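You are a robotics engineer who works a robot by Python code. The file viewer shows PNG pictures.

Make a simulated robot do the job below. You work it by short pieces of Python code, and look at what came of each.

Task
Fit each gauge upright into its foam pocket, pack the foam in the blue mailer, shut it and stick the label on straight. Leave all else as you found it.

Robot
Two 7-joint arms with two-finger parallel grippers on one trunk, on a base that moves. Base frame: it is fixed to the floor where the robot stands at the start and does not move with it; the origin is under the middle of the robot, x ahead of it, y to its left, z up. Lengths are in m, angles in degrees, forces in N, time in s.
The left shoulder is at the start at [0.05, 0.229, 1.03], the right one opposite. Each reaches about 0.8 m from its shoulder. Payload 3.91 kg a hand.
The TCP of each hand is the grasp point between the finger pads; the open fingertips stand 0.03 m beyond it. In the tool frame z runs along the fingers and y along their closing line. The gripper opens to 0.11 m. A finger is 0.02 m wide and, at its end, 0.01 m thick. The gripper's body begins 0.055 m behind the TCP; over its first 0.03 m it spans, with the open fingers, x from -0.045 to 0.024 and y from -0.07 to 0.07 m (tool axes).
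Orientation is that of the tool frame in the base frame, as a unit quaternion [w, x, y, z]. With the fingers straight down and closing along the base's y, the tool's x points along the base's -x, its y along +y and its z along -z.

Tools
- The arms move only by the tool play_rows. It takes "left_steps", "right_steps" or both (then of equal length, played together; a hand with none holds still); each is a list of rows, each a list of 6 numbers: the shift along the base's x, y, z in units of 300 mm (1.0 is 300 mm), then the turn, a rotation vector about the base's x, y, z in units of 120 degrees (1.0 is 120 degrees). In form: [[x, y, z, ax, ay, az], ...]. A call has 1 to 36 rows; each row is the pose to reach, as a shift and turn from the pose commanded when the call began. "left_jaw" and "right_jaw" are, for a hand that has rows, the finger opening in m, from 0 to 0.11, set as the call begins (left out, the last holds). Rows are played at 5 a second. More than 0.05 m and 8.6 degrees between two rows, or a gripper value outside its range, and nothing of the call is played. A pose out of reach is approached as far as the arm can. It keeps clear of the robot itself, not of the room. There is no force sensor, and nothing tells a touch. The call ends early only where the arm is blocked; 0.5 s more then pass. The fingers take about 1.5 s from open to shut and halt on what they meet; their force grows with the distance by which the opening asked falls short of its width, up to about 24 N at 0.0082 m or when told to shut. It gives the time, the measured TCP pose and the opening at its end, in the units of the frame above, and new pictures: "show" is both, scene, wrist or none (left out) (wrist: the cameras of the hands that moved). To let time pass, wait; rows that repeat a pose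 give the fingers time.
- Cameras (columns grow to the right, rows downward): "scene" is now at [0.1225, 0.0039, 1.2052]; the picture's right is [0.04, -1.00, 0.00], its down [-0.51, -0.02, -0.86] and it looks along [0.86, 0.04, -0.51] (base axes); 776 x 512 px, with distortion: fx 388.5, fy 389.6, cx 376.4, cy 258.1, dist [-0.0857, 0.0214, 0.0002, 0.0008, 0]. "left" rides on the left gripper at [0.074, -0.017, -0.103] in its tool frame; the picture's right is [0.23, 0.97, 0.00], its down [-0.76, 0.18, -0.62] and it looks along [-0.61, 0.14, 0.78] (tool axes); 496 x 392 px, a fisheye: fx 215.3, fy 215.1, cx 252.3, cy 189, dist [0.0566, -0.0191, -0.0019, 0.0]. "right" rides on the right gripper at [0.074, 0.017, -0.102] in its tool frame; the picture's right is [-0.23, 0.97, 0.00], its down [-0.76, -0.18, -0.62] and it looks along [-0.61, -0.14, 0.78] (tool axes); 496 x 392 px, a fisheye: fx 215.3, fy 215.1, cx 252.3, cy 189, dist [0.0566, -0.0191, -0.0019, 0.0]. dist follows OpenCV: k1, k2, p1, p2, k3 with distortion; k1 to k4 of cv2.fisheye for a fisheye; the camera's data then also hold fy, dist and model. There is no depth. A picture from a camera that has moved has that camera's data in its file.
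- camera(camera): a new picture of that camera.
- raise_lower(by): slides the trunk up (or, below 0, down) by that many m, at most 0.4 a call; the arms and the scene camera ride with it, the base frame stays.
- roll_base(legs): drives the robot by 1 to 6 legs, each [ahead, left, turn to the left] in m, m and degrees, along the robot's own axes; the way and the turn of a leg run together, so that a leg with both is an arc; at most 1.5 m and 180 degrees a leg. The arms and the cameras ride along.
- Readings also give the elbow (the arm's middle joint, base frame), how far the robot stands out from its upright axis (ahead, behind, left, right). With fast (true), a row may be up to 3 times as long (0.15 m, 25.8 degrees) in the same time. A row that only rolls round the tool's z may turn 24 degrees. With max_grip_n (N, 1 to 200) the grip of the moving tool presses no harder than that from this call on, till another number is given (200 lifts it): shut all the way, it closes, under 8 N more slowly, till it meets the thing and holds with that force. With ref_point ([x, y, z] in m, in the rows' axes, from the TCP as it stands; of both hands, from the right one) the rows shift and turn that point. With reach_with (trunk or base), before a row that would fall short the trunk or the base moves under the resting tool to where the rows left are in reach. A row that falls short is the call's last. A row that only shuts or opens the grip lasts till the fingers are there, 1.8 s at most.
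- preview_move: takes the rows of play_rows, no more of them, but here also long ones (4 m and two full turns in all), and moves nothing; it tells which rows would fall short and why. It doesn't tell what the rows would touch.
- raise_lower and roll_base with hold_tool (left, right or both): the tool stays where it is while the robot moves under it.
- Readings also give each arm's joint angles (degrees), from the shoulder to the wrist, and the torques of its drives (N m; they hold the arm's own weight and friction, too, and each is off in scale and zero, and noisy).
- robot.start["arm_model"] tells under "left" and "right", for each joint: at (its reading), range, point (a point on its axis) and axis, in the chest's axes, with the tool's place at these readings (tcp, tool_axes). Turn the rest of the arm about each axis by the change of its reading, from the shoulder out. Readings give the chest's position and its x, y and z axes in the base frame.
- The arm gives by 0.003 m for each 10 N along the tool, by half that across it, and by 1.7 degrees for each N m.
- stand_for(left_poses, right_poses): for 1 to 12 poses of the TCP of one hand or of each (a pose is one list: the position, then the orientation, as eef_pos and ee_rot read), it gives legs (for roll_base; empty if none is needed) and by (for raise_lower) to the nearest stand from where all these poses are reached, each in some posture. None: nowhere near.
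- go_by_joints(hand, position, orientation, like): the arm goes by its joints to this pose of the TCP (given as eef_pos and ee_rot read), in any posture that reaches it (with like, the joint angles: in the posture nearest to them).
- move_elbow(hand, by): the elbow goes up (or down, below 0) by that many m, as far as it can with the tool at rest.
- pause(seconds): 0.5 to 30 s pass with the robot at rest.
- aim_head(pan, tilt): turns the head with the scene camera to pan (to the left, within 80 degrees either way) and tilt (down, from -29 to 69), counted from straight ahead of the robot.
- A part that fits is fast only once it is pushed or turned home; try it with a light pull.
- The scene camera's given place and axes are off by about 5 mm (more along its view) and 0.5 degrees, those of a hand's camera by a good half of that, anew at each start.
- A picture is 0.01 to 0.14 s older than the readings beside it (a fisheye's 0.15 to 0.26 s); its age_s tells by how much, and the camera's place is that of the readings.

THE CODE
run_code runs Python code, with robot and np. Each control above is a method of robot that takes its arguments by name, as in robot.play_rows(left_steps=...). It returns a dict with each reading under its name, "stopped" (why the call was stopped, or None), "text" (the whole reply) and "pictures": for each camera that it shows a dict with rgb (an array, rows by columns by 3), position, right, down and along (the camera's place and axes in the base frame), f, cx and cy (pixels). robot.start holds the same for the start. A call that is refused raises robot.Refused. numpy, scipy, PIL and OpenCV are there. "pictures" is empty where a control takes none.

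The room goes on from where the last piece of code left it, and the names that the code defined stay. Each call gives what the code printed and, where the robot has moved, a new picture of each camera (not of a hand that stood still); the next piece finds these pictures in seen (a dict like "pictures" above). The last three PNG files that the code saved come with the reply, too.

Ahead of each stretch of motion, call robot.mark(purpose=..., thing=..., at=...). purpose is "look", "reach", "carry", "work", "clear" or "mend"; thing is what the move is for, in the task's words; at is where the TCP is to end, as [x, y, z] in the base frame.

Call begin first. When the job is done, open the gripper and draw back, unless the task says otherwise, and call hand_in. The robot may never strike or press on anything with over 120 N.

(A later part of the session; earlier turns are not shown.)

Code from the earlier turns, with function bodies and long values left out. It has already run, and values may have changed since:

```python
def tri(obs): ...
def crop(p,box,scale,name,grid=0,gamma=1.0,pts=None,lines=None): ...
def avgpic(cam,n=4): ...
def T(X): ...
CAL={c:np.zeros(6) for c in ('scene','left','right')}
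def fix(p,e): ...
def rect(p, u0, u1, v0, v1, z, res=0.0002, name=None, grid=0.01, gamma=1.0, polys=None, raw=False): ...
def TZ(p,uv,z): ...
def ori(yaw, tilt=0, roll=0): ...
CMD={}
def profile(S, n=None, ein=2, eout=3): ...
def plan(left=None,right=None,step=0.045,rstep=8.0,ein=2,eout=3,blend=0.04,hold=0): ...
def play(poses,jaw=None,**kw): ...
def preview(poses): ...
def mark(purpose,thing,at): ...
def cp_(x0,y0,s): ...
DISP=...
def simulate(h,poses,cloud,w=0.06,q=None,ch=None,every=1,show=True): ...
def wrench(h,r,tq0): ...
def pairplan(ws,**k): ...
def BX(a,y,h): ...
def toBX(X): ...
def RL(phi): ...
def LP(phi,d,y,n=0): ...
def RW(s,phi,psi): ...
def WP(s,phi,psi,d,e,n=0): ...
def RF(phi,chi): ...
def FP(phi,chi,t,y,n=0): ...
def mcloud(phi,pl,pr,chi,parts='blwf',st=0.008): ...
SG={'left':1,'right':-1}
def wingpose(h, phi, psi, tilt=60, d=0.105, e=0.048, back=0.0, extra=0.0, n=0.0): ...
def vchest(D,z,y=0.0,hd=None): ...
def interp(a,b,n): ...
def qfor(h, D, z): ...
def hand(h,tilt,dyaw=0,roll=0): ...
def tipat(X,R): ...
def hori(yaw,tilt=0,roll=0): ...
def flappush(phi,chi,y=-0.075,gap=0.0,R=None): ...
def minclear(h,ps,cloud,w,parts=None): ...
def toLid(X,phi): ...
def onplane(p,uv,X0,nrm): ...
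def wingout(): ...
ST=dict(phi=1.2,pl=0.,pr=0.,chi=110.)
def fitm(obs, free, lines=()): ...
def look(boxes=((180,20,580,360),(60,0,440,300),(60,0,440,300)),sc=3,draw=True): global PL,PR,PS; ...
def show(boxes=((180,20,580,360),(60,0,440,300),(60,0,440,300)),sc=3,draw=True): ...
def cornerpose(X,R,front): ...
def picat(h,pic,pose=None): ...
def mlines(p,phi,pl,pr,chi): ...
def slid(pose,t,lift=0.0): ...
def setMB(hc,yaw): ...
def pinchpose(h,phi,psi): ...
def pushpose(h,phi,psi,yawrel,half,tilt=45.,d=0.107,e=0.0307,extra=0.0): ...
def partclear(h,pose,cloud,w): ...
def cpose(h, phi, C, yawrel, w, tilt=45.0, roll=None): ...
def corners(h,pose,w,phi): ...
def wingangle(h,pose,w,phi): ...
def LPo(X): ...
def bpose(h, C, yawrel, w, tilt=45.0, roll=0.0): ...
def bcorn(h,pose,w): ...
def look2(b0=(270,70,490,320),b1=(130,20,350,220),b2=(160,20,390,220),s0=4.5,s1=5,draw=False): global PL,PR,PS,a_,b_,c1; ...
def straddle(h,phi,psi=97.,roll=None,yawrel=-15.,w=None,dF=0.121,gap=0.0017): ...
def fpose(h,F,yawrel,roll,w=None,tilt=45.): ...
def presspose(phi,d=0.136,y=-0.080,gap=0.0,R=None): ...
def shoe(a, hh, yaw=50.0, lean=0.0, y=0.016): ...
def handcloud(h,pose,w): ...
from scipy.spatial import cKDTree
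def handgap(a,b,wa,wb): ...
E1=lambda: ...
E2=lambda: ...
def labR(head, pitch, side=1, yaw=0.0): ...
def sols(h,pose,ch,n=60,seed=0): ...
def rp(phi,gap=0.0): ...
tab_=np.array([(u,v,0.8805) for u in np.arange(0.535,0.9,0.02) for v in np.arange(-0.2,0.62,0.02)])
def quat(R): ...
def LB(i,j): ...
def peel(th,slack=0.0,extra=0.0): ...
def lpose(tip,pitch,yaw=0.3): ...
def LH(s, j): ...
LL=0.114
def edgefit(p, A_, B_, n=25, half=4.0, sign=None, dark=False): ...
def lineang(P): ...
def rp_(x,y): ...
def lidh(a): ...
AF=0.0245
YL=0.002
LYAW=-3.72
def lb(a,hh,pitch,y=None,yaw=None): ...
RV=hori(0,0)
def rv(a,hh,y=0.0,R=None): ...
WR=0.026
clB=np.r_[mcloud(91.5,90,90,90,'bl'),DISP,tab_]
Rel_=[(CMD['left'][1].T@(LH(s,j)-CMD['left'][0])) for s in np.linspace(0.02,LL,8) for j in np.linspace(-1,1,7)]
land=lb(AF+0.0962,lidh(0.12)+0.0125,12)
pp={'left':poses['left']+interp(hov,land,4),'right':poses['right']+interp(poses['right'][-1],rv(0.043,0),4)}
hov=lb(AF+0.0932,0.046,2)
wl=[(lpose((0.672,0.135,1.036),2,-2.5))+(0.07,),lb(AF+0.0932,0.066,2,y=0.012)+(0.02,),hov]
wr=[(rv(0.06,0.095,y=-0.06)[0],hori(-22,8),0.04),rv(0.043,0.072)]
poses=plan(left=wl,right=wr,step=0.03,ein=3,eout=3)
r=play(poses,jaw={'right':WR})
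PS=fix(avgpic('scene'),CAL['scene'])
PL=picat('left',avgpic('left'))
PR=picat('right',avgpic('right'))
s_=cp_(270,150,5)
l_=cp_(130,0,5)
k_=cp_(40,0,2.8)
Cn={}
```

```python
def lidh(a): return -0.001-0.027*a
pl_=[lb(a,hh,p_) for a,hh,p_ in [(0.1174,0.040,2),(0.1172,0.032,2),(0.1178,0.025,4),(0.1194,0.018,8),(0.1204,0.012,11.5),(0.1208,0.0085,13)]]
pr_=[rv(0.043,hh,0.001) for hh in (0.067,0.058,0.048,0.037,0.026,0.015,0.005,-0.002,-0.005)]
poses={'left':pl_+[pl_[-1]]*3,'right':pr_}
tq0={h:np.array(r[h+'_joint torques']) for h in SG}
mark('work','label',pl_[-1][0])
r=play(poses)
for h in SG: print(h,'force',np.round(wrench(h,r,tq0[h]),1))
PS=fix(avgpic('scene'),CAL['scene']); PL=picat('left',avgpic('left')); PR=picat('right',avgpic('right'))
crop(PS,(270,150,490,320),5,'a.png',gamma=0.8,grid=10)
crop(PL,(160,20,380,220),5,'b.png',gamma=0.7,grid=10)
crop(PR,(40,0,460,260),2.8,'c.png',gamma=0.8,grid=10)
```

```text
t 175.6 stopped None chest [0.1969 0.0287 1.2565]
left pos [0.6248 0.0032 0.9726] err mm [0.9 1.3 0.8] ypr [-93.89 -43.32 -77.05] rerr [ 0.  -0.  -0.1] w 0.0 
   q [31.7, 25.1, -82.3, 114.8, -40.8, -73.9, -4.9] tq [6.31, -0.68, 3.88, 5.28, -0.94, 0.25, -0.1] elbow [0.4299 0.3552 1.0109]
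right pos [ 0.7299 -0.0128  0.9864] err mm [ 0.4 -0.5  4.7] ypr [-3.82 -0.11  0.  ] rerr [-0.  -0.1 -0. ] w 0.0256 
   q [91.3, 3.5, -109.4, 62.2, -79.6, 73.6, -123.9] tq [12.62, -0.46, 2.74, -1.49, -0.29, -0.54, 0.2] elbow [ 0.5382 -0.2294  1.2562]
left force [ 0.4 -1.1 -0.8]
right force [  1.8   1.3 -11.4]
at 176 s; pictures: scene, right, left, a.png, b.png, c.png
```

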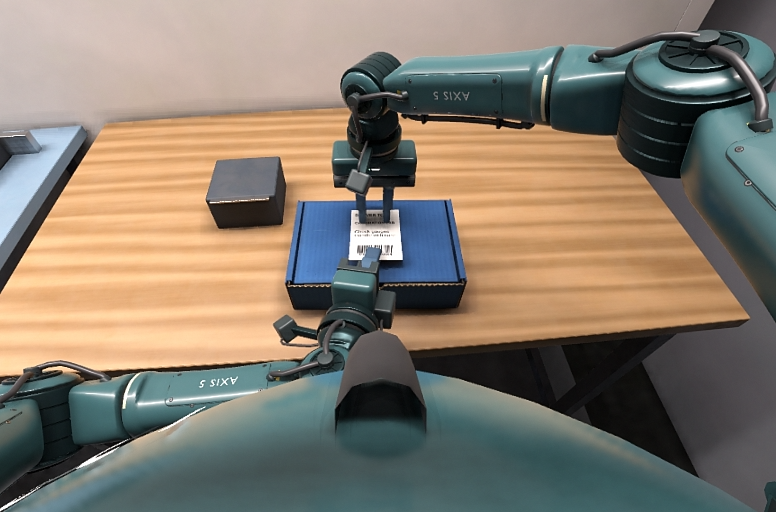

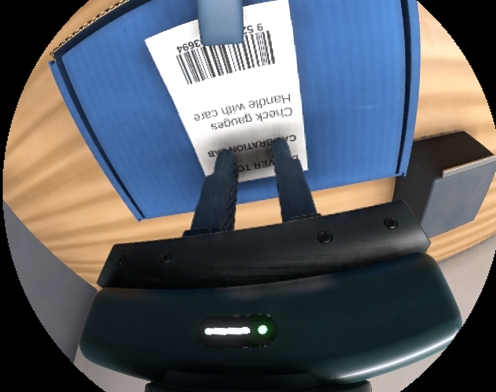

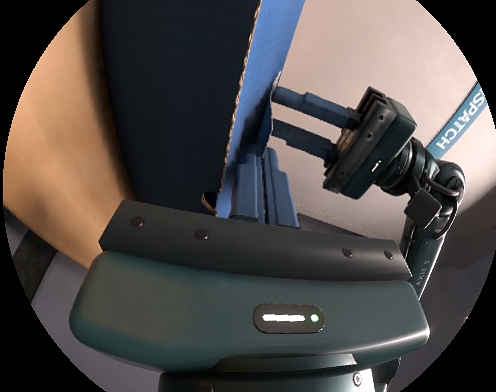

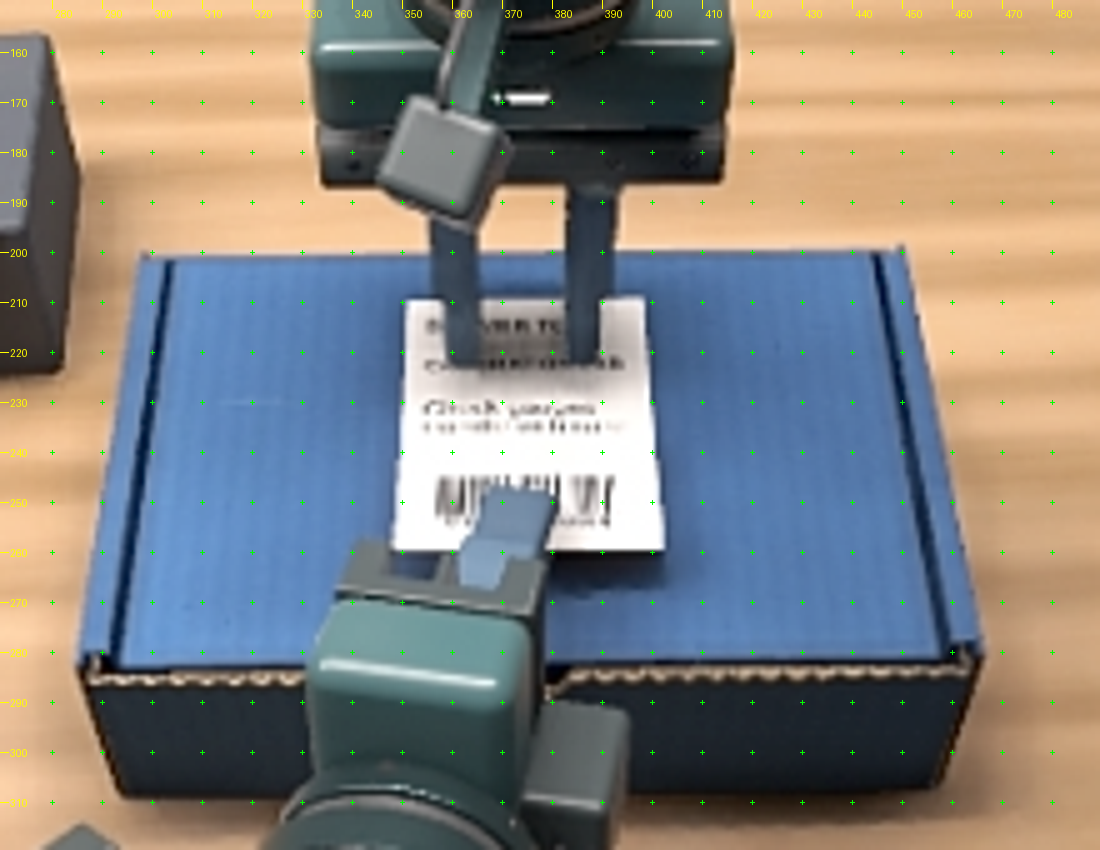

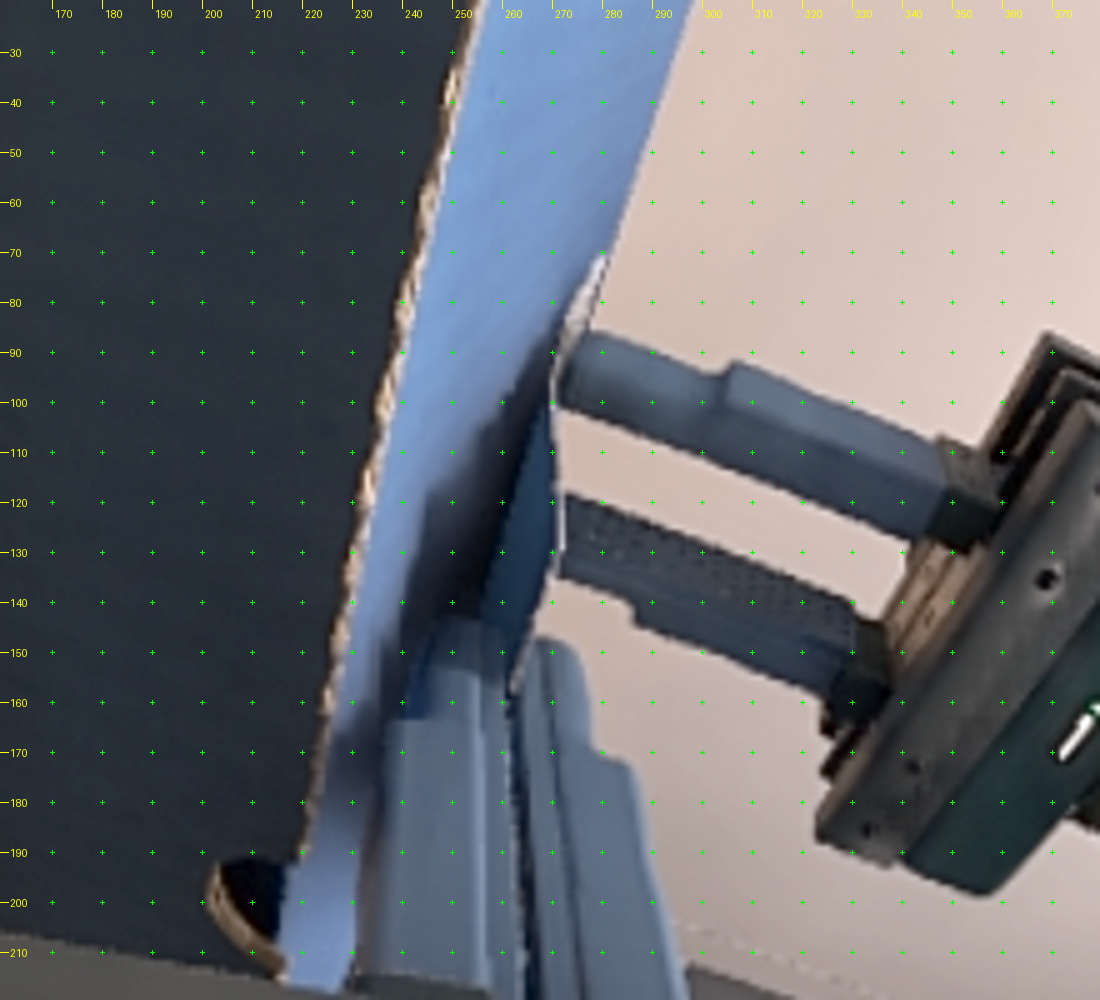

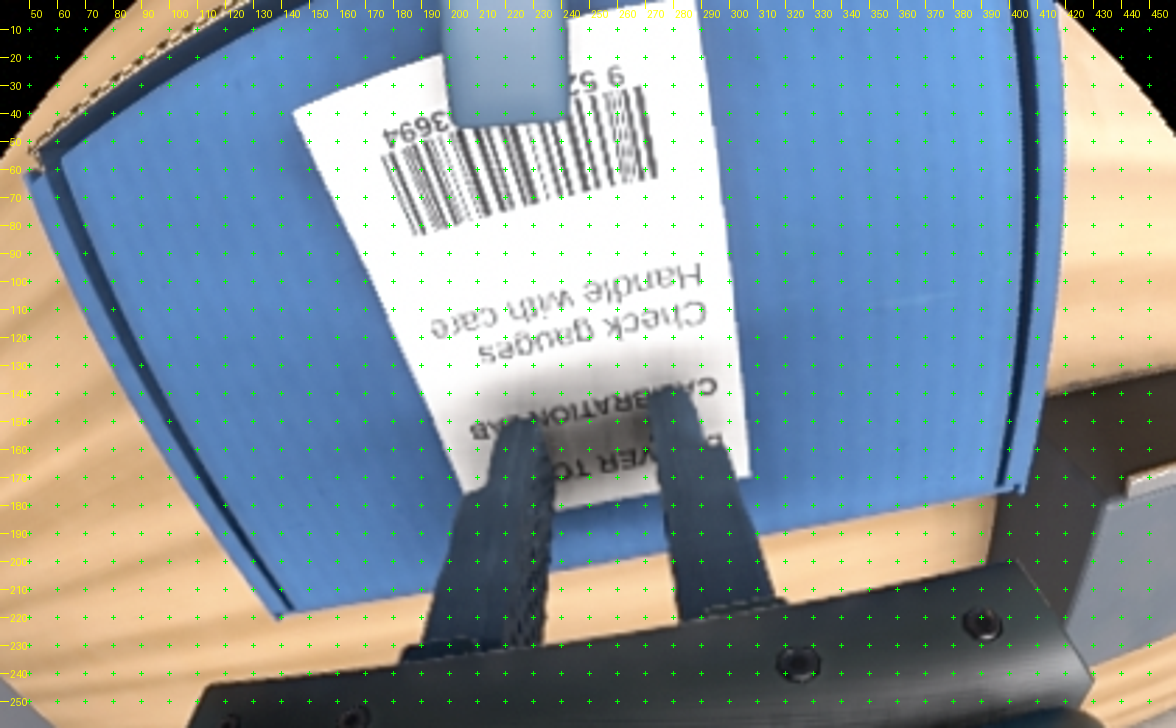

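```python
seq=[lb(0.1215,0.0115,13),lb(0.130,0.0125,13,y=0.003),lb(0.146,0.0155,13,y=0.006),lb(0.160,0.024,13,y=0.014),lb(0.167,0.032,13,y=0.024)]
print(minclear('left',seq,mcloud(91.7,90,90,90,'bl'),0.008)); preview({'left':seq})
mark('clear','label',seq[-1][0])
r=play({'left':seq},jaw={'left':0.008})
PS=fix(avgpic('scene'),CAL['scene']); PL=picat('left',avgpic('left')); PR=fix(avgpic('right'),CAL['right'])
crop(PS,(270,150,490,320),5,'a.png',gamma=0.8,grid=10)
crop(PL,(160,20,380,220),5,'b.png',gamma=0.7,grid=10)
crop(PR,(40,0,460,260),2.8,'c.png',gamma=0.8,grid=10)
```

```text
[('f-', -0.001), ('f-', -0.002), ('t-', 0.004), ('t-', 0.009), ('t-', 0.018)]
5 rows; every row is in reach
t 177.2 stopped None chest [0.1968 0.0286 1.2569]
left pos [0.5782 0.0257 0.9957] err mm [-1.  -1.2  0.4] ypr [-94.65 -41.18 -77.02] rerr [ 0.2 -0.  -0.1] w 0.0083 
   q [28.8, 29.6, -84.7, 126.2, -43.9, -80.3, -7.9] tq [5.34, -0.04, 3.96, 5.55, -1.03, 0.11, -0.06] elbow [0.4115 0.377  1.0111]
at 177 s; pictures: scene, left, a.png, b.png, c.png
```

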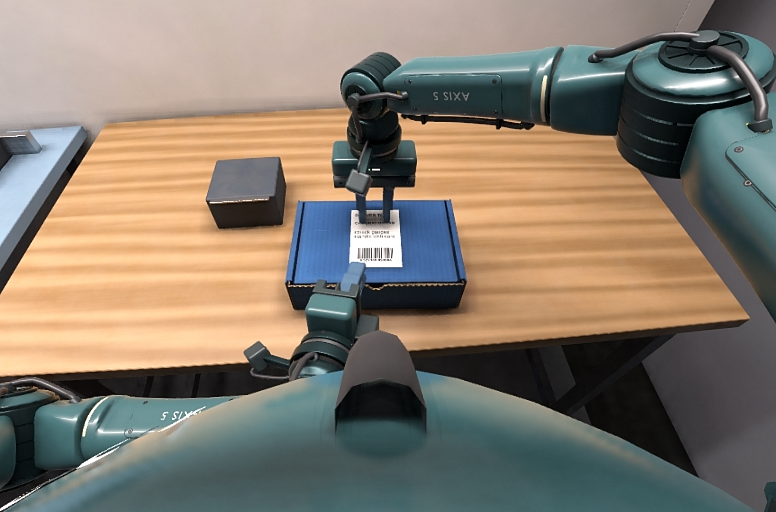

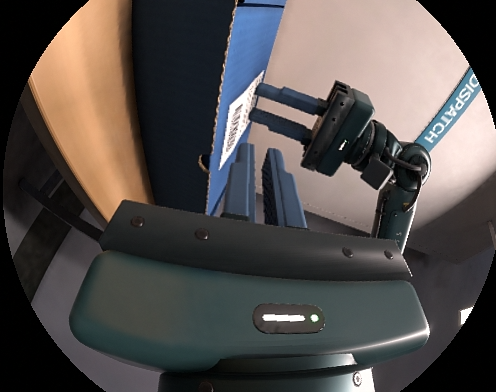

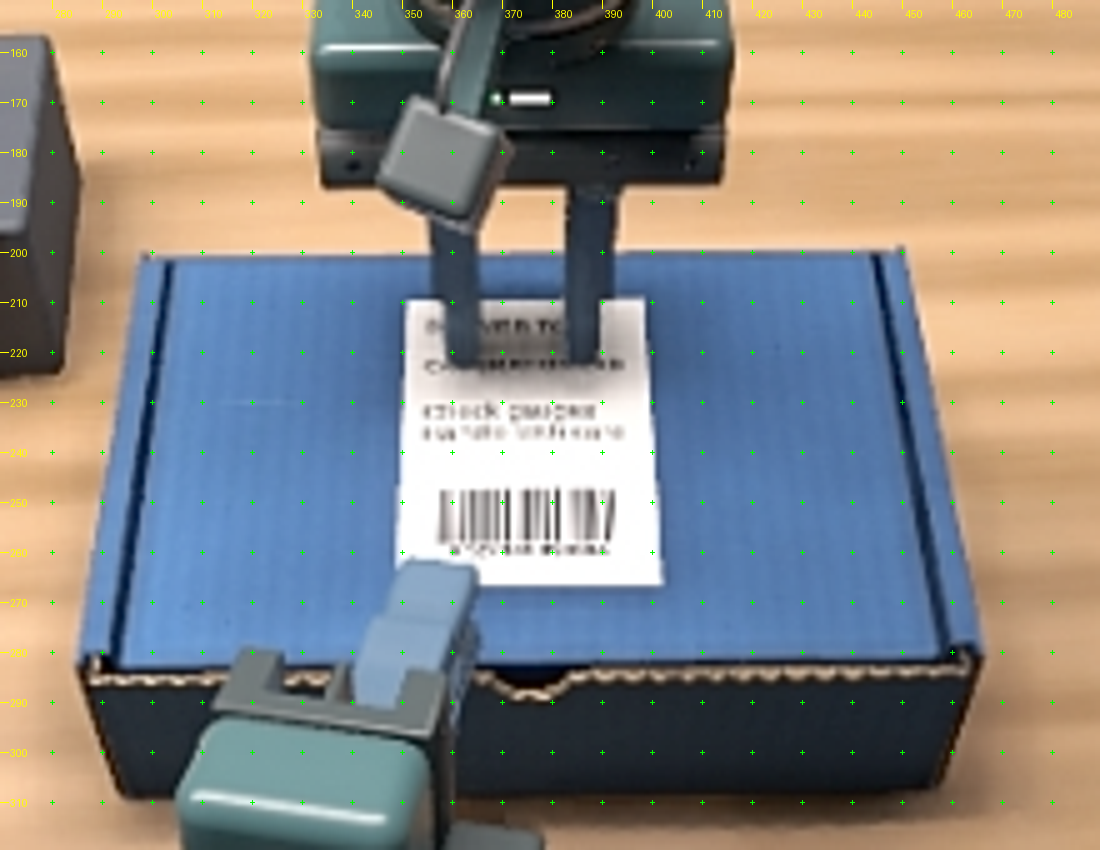

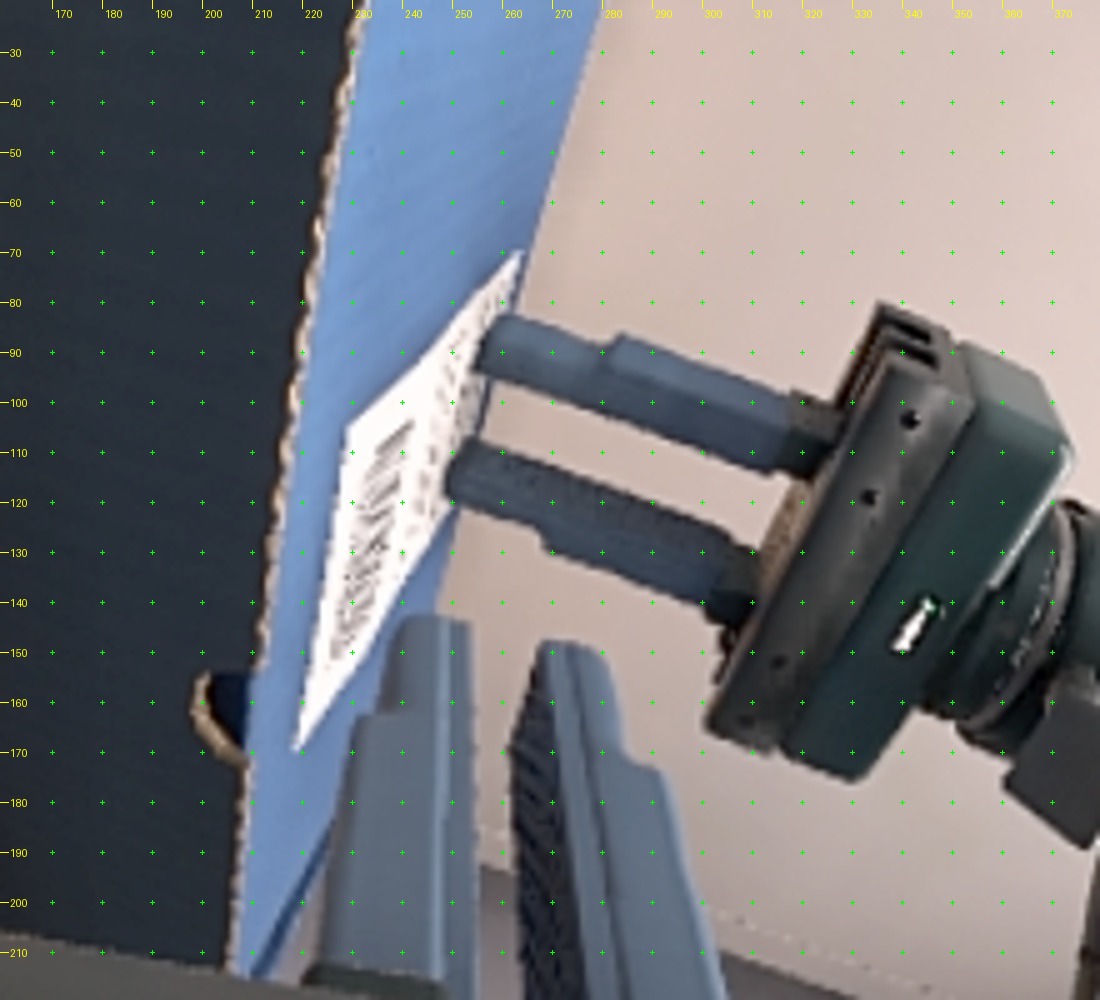

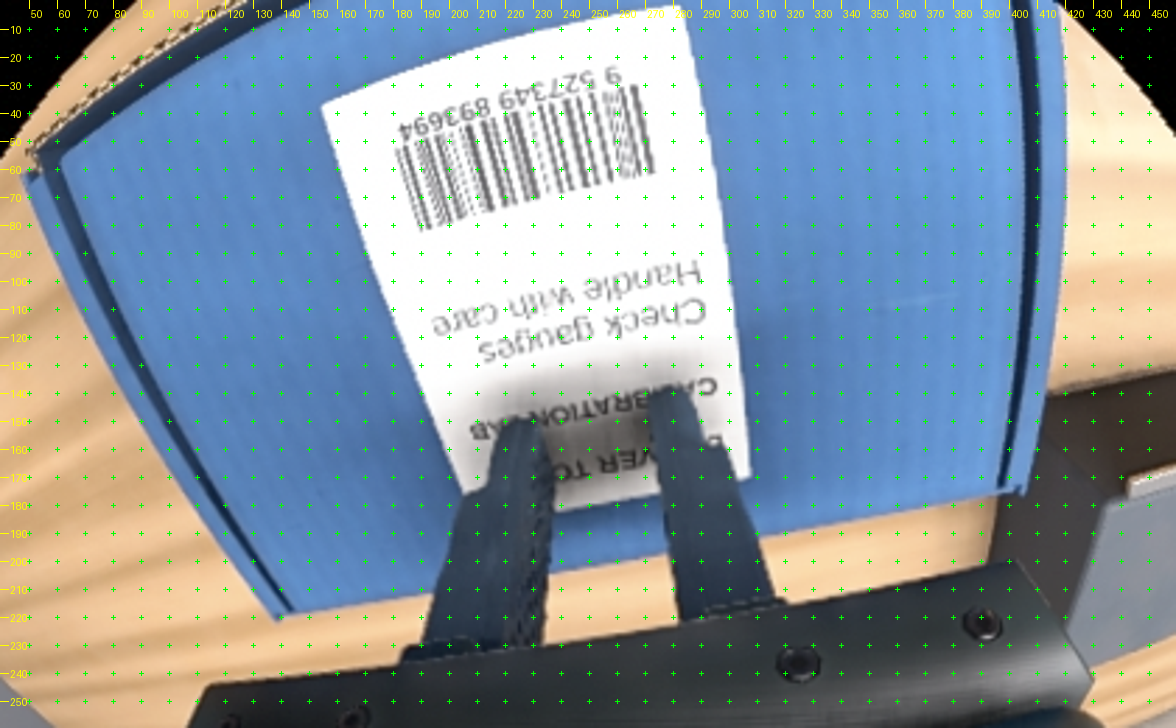

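```python
def surf(a): return -0.001-0.030*(a-0.043)
RV2=RL(2.0)@ori(0,0)
restL=tipat(BX(0.185,0.215,0.085),labR(-20,8,-1,yaw=-3.7))
pl_=plan(left=[lb(0.172,0.062,12,y=0.06)+(0.02,),restL],step=0.04,ein=2,eout=3)['left']
n=len(pl_); fr=profile(0,n,2,2)
pr_=[rv(0.043+0.026*t,surf(0.043+0.026*t)-0.004+0.0015*min(1,3*t),0.001,RL(2.0*min(1,2*t))@ori(0,0)) for t in fr]
poses={'left':pl_,'right':pr_}
print(minclear('left',pl_,np.r_[mcloud(91.7,90,90,90,'bl'),DISP,tab_],0.06)); preview(poses)
PS_b=PS
mark('work','label',pr_[-1][0])
r=play(poses,jaw={'left':0.06}); print('force',np.round(wrench('right',r,tq0['right']),1))
PS=fix(avgpic('scene'),CAL['scene']); PL=picat('left',avgpic('left')); PR=fix(avgpic('right'),CAL['right'])
crop(PS,(270,150,490,320),5,'a.png',gamma=0.8,grid=10)
crop(PR,(40,0,460,260),2.8,'c.png',gamma=0.8,grid=10)
```

```text
[('t-', 0.014), ('t-', 0.028), ('t-', 0.034), ('t-', 0.045), ('t-', 0.066), ('t-', 0.086), ('t-', 0.097)]
7 rows; every row is in reach
t 178.9 stopped None chest [0.1968 0.0299 1.2574]
left pos [0.5735 0.2216 1.0467] err mm [-1.3 -1.   1.1] ypr [-93.41 -68.99 -81.88] rerr [-0.   0.1  0.1] w 0.0598 
   q [25.6, 82.6, -79.7, 142.5, -59.5, -51.4, 26.8] tq [2.45, 5.76, 4.27, 4.77, -0.69, -0.5, -0.09] elbow [0.3166 0.5543 1.2069]
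right pos [ 0.7034 -0.0092  0.9841] err mm [0.8 1.4 1.7] ypr [-3.71 -2.06  0.14] rerr [-0.1 -0.1  0.1] w 0.0259 
   q [93.7, 6.4, -111.8, 73.1, -81.7, 69.9, -116.1] tq [13.48, 0.16, 3.57, 0.13, 0.46, 0.07, 0.2] elbow [ 0.5346 -0.2426  1.2676]
force [-3.   0.6 -6.8]
at 179 s; pictures: scene, right, left, a.png, c.png
```

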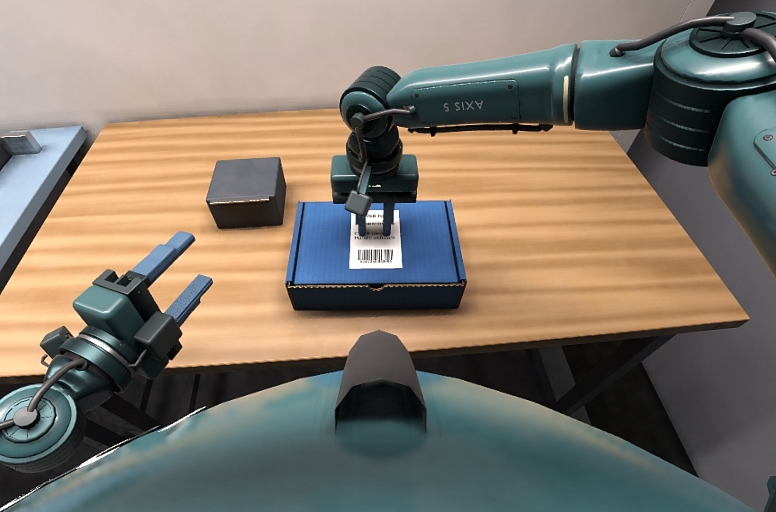

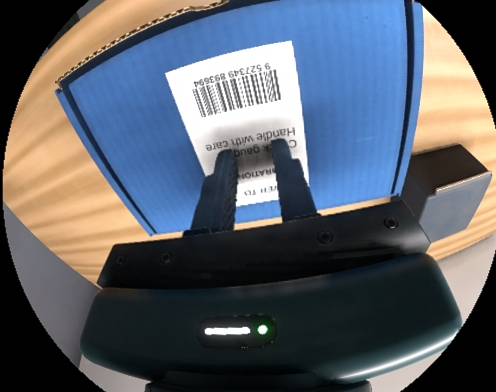

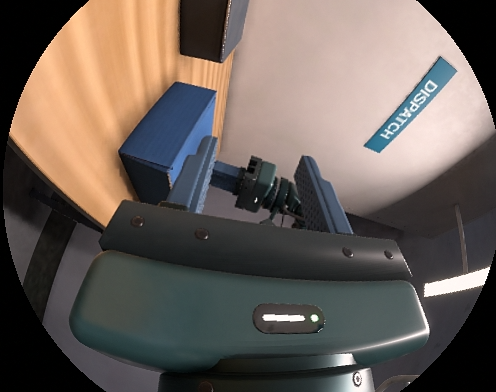

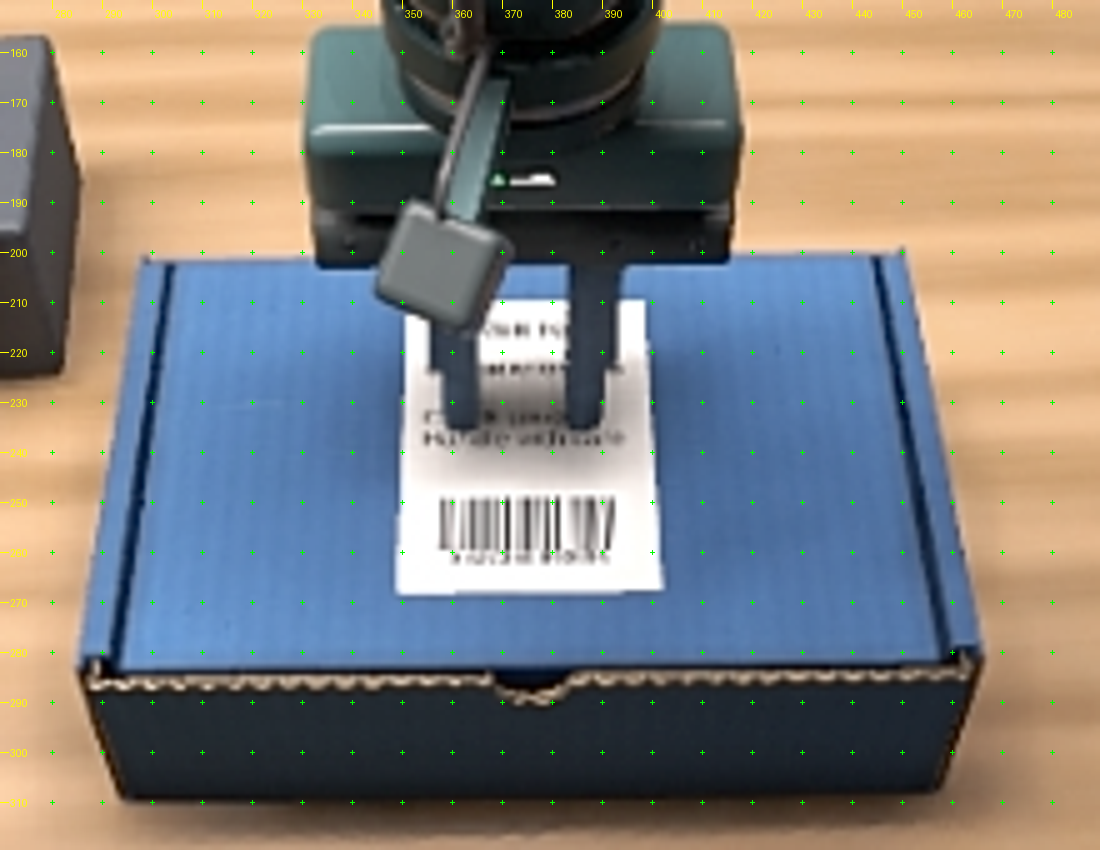

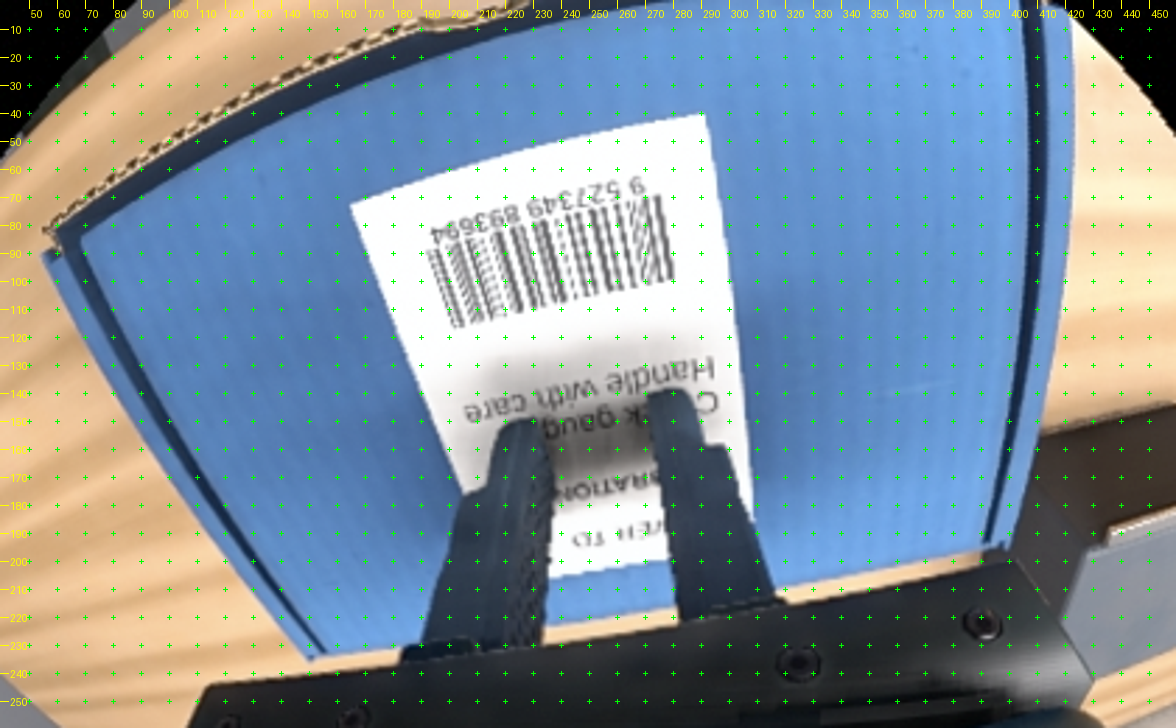

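```python
def surf(a): return -0.001-0.036*(a-0.043)
seq=[rv(a,surf(a)-0.003,0.001,RV2) for a in (0.076,0.088,0.100,0.112,0.122,0.128,0.130)]
mark('work','label',seq[-1][0])
r=play({'right':seq}); print('force',np.round(wrench('right',r,tq0['right']),1))
PS=fix(avgpic('scene'),CAL['scene']); PR=fix(avgpic('right'),CAL['right'])
crop(PS,(270,150,490,320),5,'a.png',gamma=0.8,grid=10)
crop(PR,(40,0,460,260),2.8,'c.png',gamma=0.8,grid=10)
```

```text
t 180.8 stopped None chest [0.1968 0.03   1.2574]
right pos [ 0.6415 -0.0072  0.9841] err mm [-0.2 -0.7  4.6] ypr [-3.71 -2.18  0.03] rerr [-0.  -0.2  0.1] w 0.0259 
   q [96.2, 10.4, -113.2, 89.9, -85.7, 67.6, -103.1] tq [10.94, -0.72, 2.94, 0.75, 0.84, 0.21, 0.14] elbow [ 0.5315 -0.2682  1.2815]
force [ -5.2   0.3 -10.1]
at 181 s; pictures: scene, right, a.png, c.png
```

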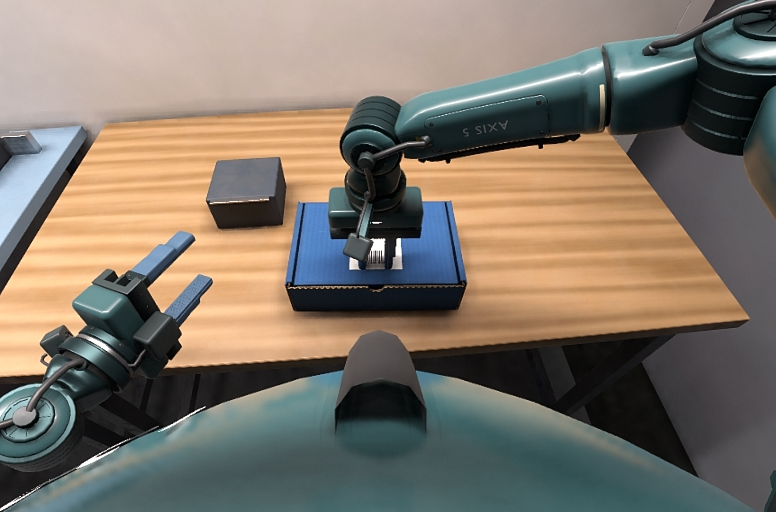

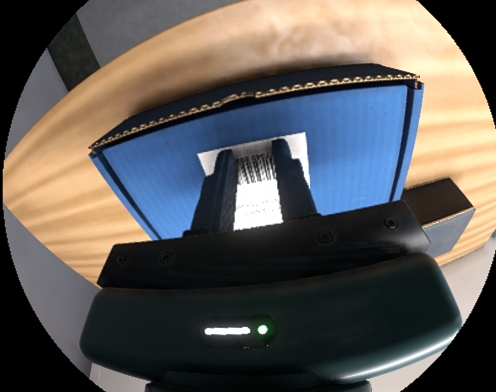

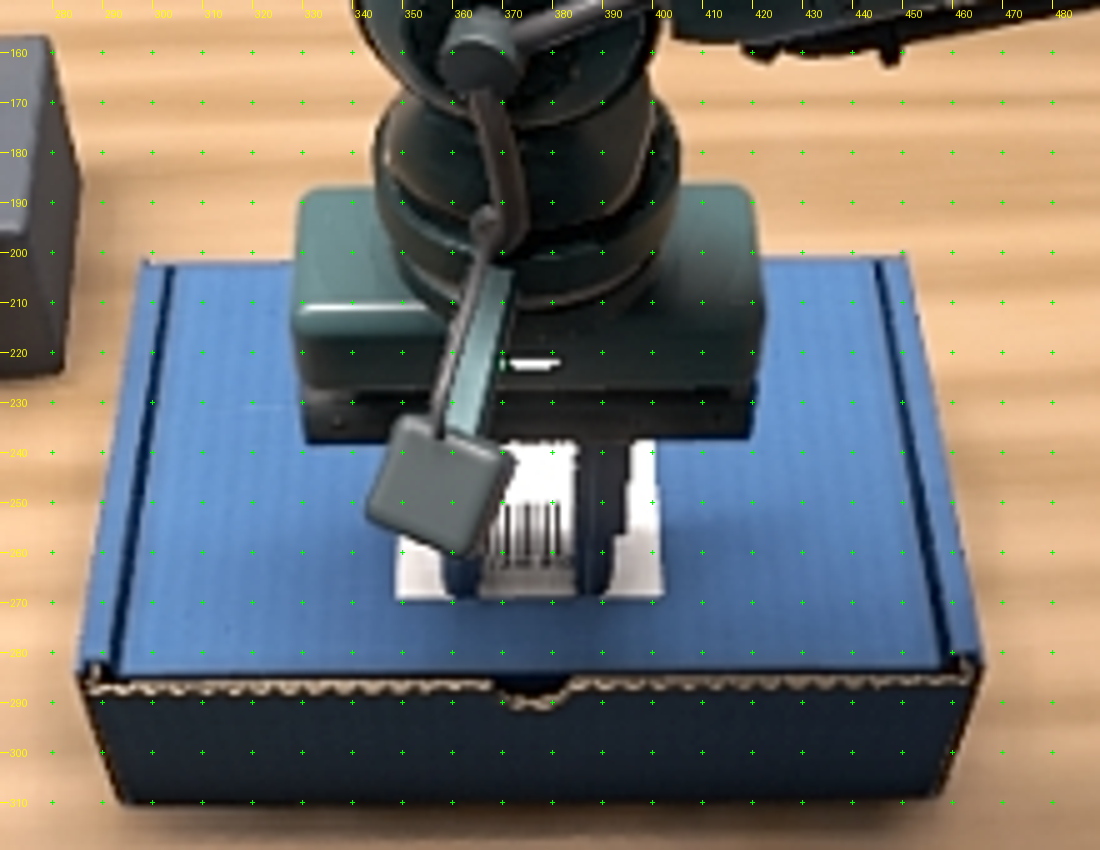

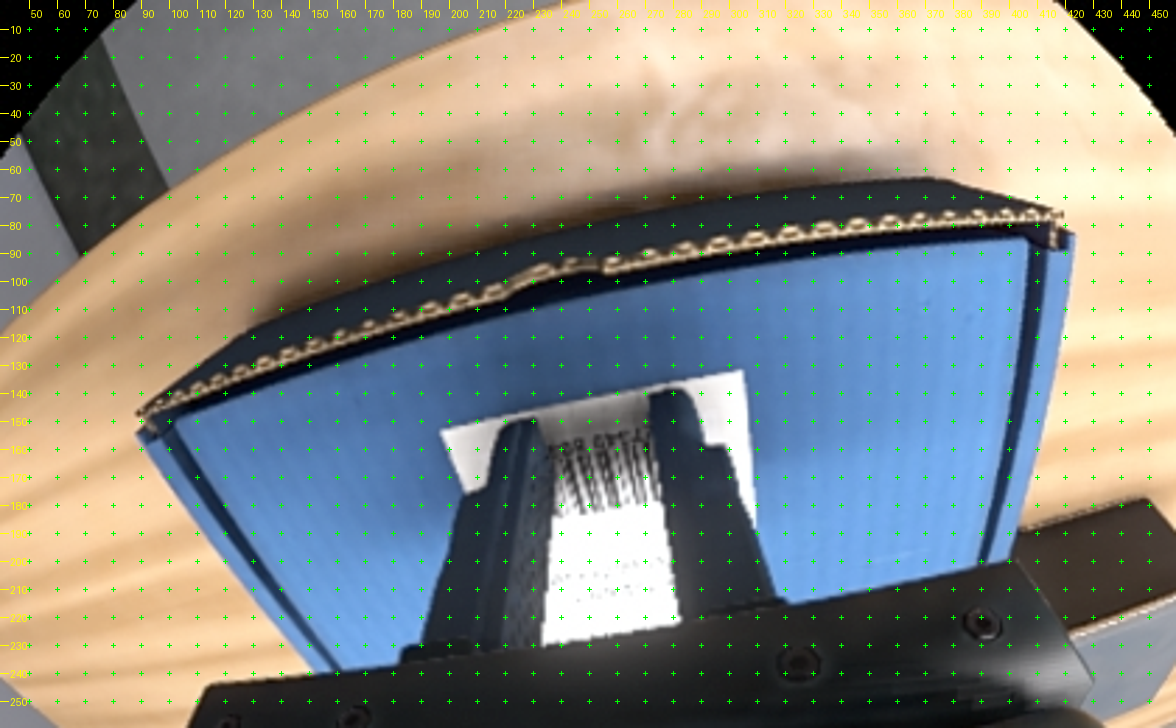

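```python
p0,R0_=CMD['right']
restR=(BX(0.17,-0.215,0.15),hori(-15,10))
poses=plan(right=[(p0+[0,0,0.035],R0_,0.02),restR],step=0.04,ein=3,eout=3)
preview(poses)
mark('clear','label',restR[0])
r=play({'right':poses['right'][:2]}) if False else None
r=play(poses,jaw={'right':0.05})
PS=fix(avgpic('scene'),CAL['scene']); PL=picat('left',avgpic('left')); PR=fix(avgpic('right'),CAL['right'])
crop(PS,(270,170,490,320),5.2,'a.png',gamma=0.7)
rect(PS,0.59,0.80,-0.16,0.13,0.9545,0.00028,'b.png',grid=0.02,gamma=0.8)
crop(PR,(200,0,496,260),3.8,'c.png',gamma=0.7)
```

```text
9 rows; every row is in reach
t 183.0 stopped None chest [0.1976 0.0295 1.2551]
right pos [ 0.588  -0.219   1.1058] err mm [-0.6  0.5 -0.9] ypr [-18.7    9.95  -0.09] rerr [ 0.1 -0.1  0.1] w 0.0496 
   q [112.2, 49.9, -110.9, 107.4, -68.3, 86.3, -112.9] tq [13.15, -1.79, 5.67, -1.66, 0.16, 0.12, 0.07] elbow [ 0.4086 -0.4425  1.3285]
at 183 s; pictures: scene, right, a.png, b.png, c.png
```

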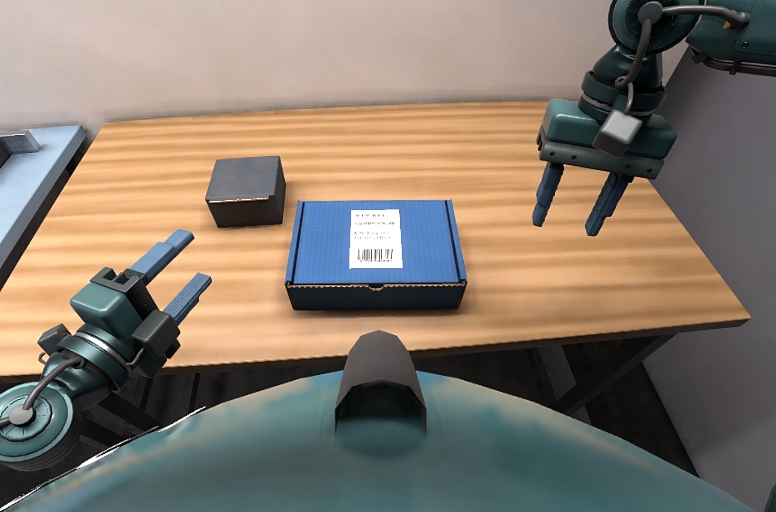

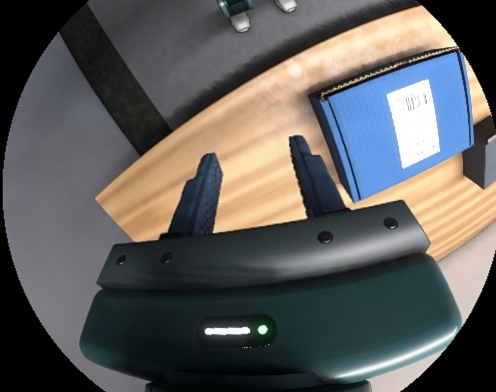

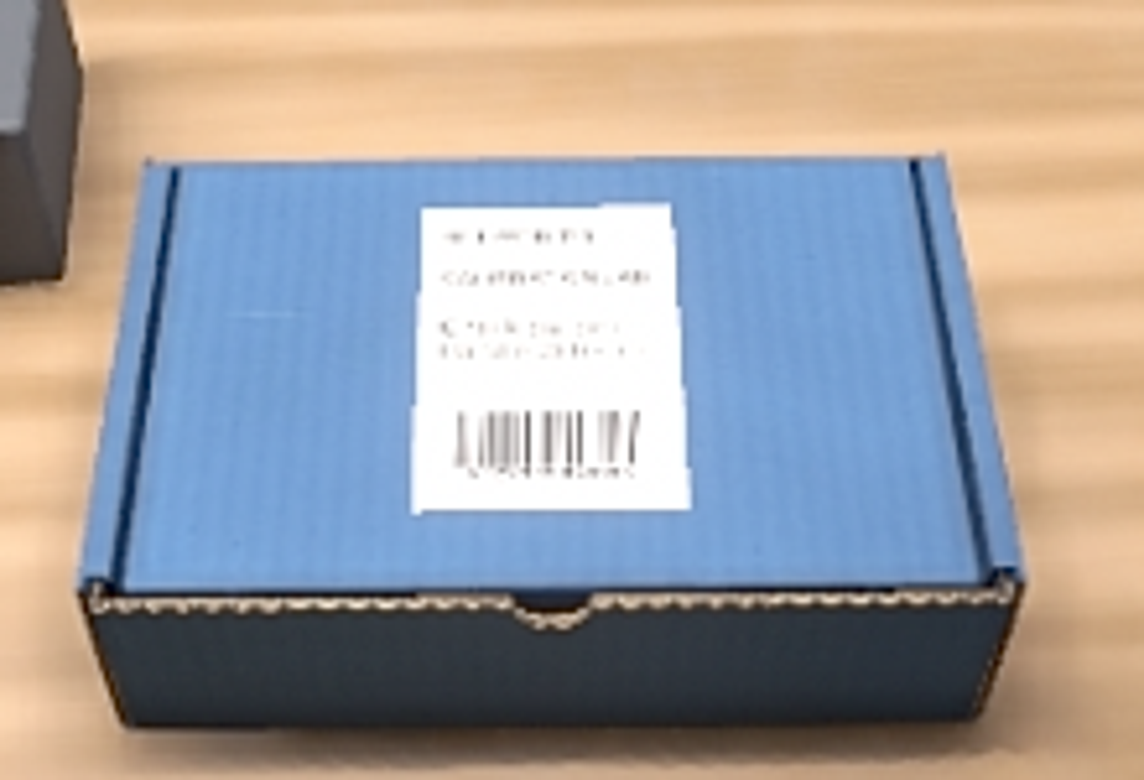

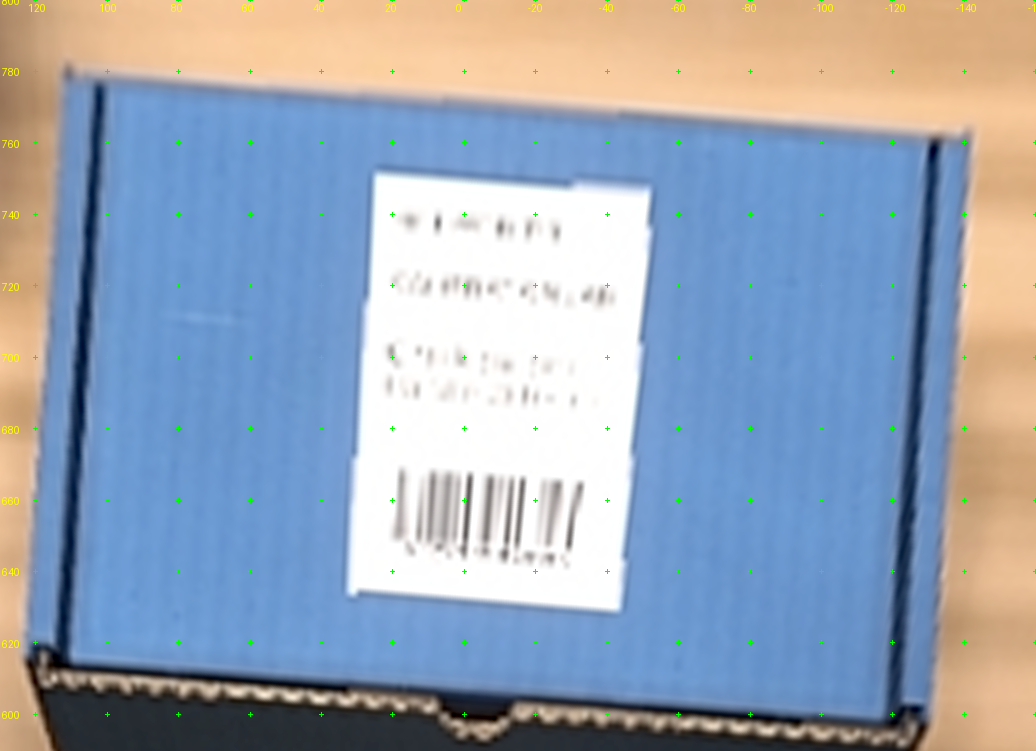

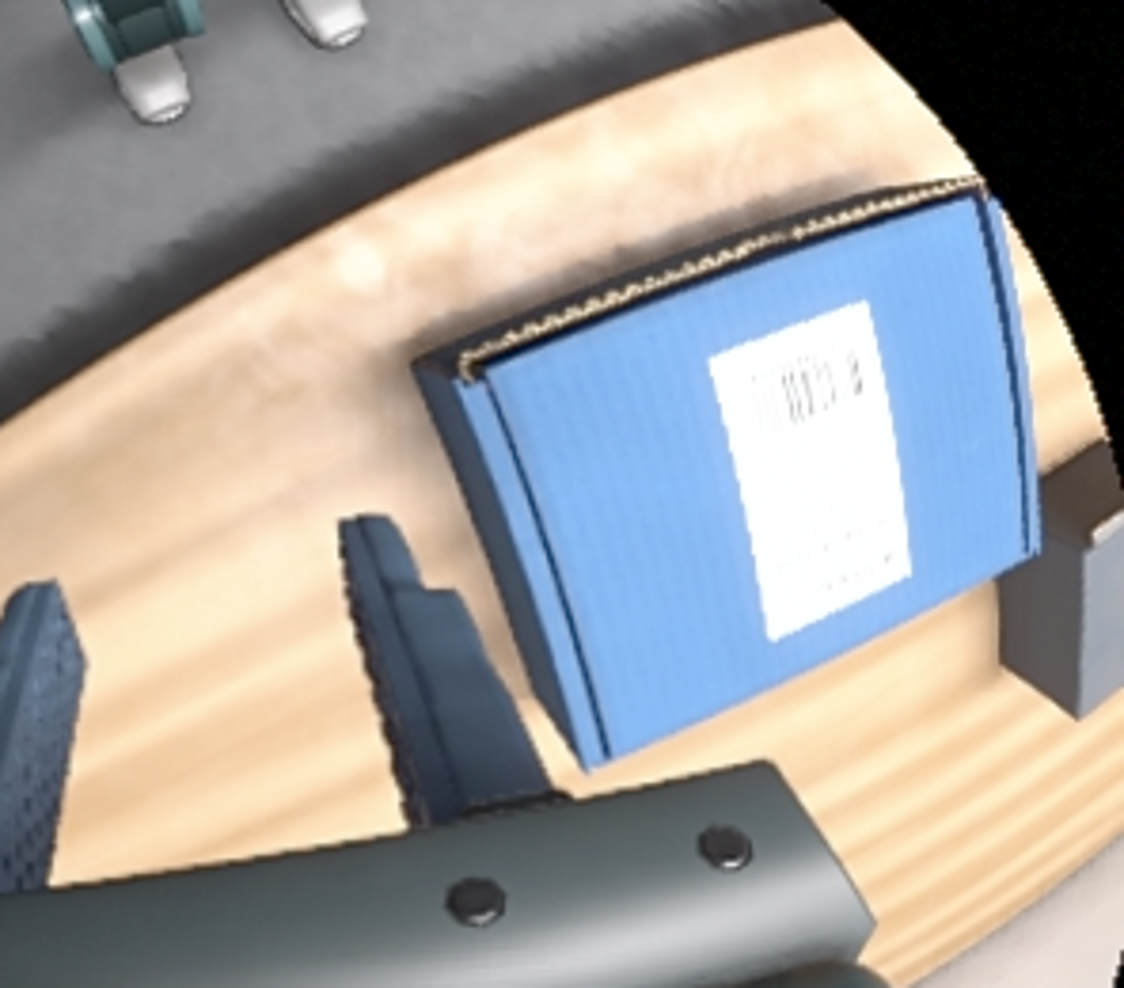

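```python
from PIL import Image
r = robot.camera(camera="scene")
p = r["pictures"]["scene"]
Image.fromarray(np.asarray(p["rgb"]).astype(np.uint8)).resize((1552,1024), Image.LANCZOS).save("final_scene.png")
print(r["text"][:1500])
```

```text
taken
at 183 s; pictures: final_scene.png
```

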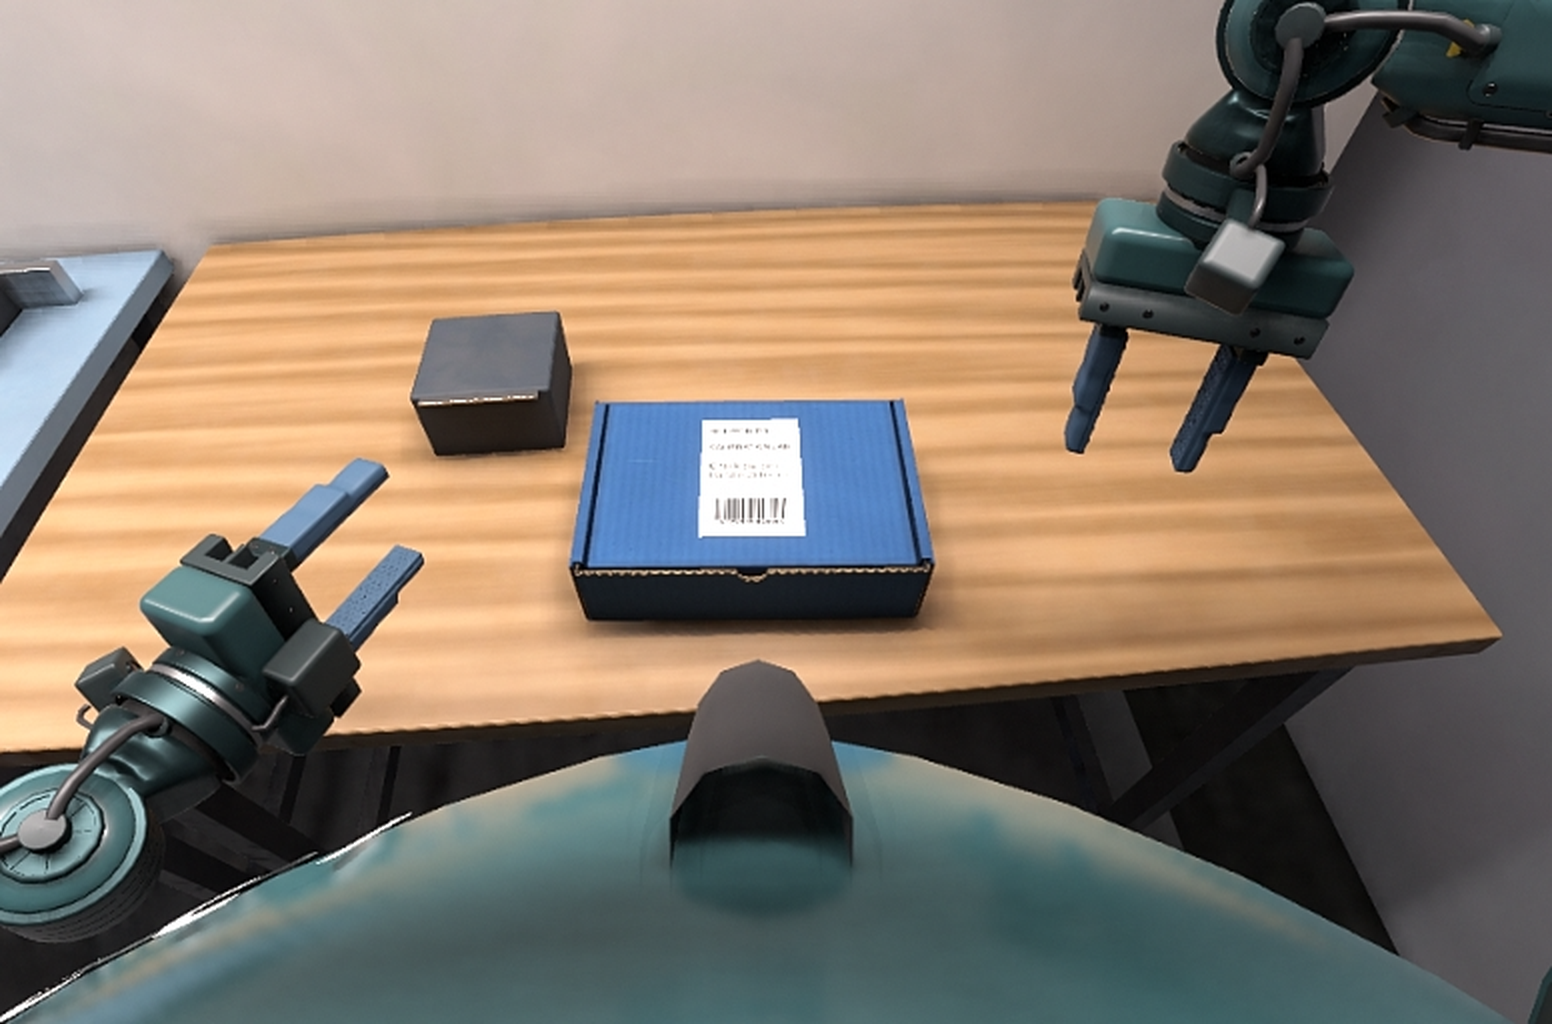

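Request:
hand_in()

```text
Handed in.
```

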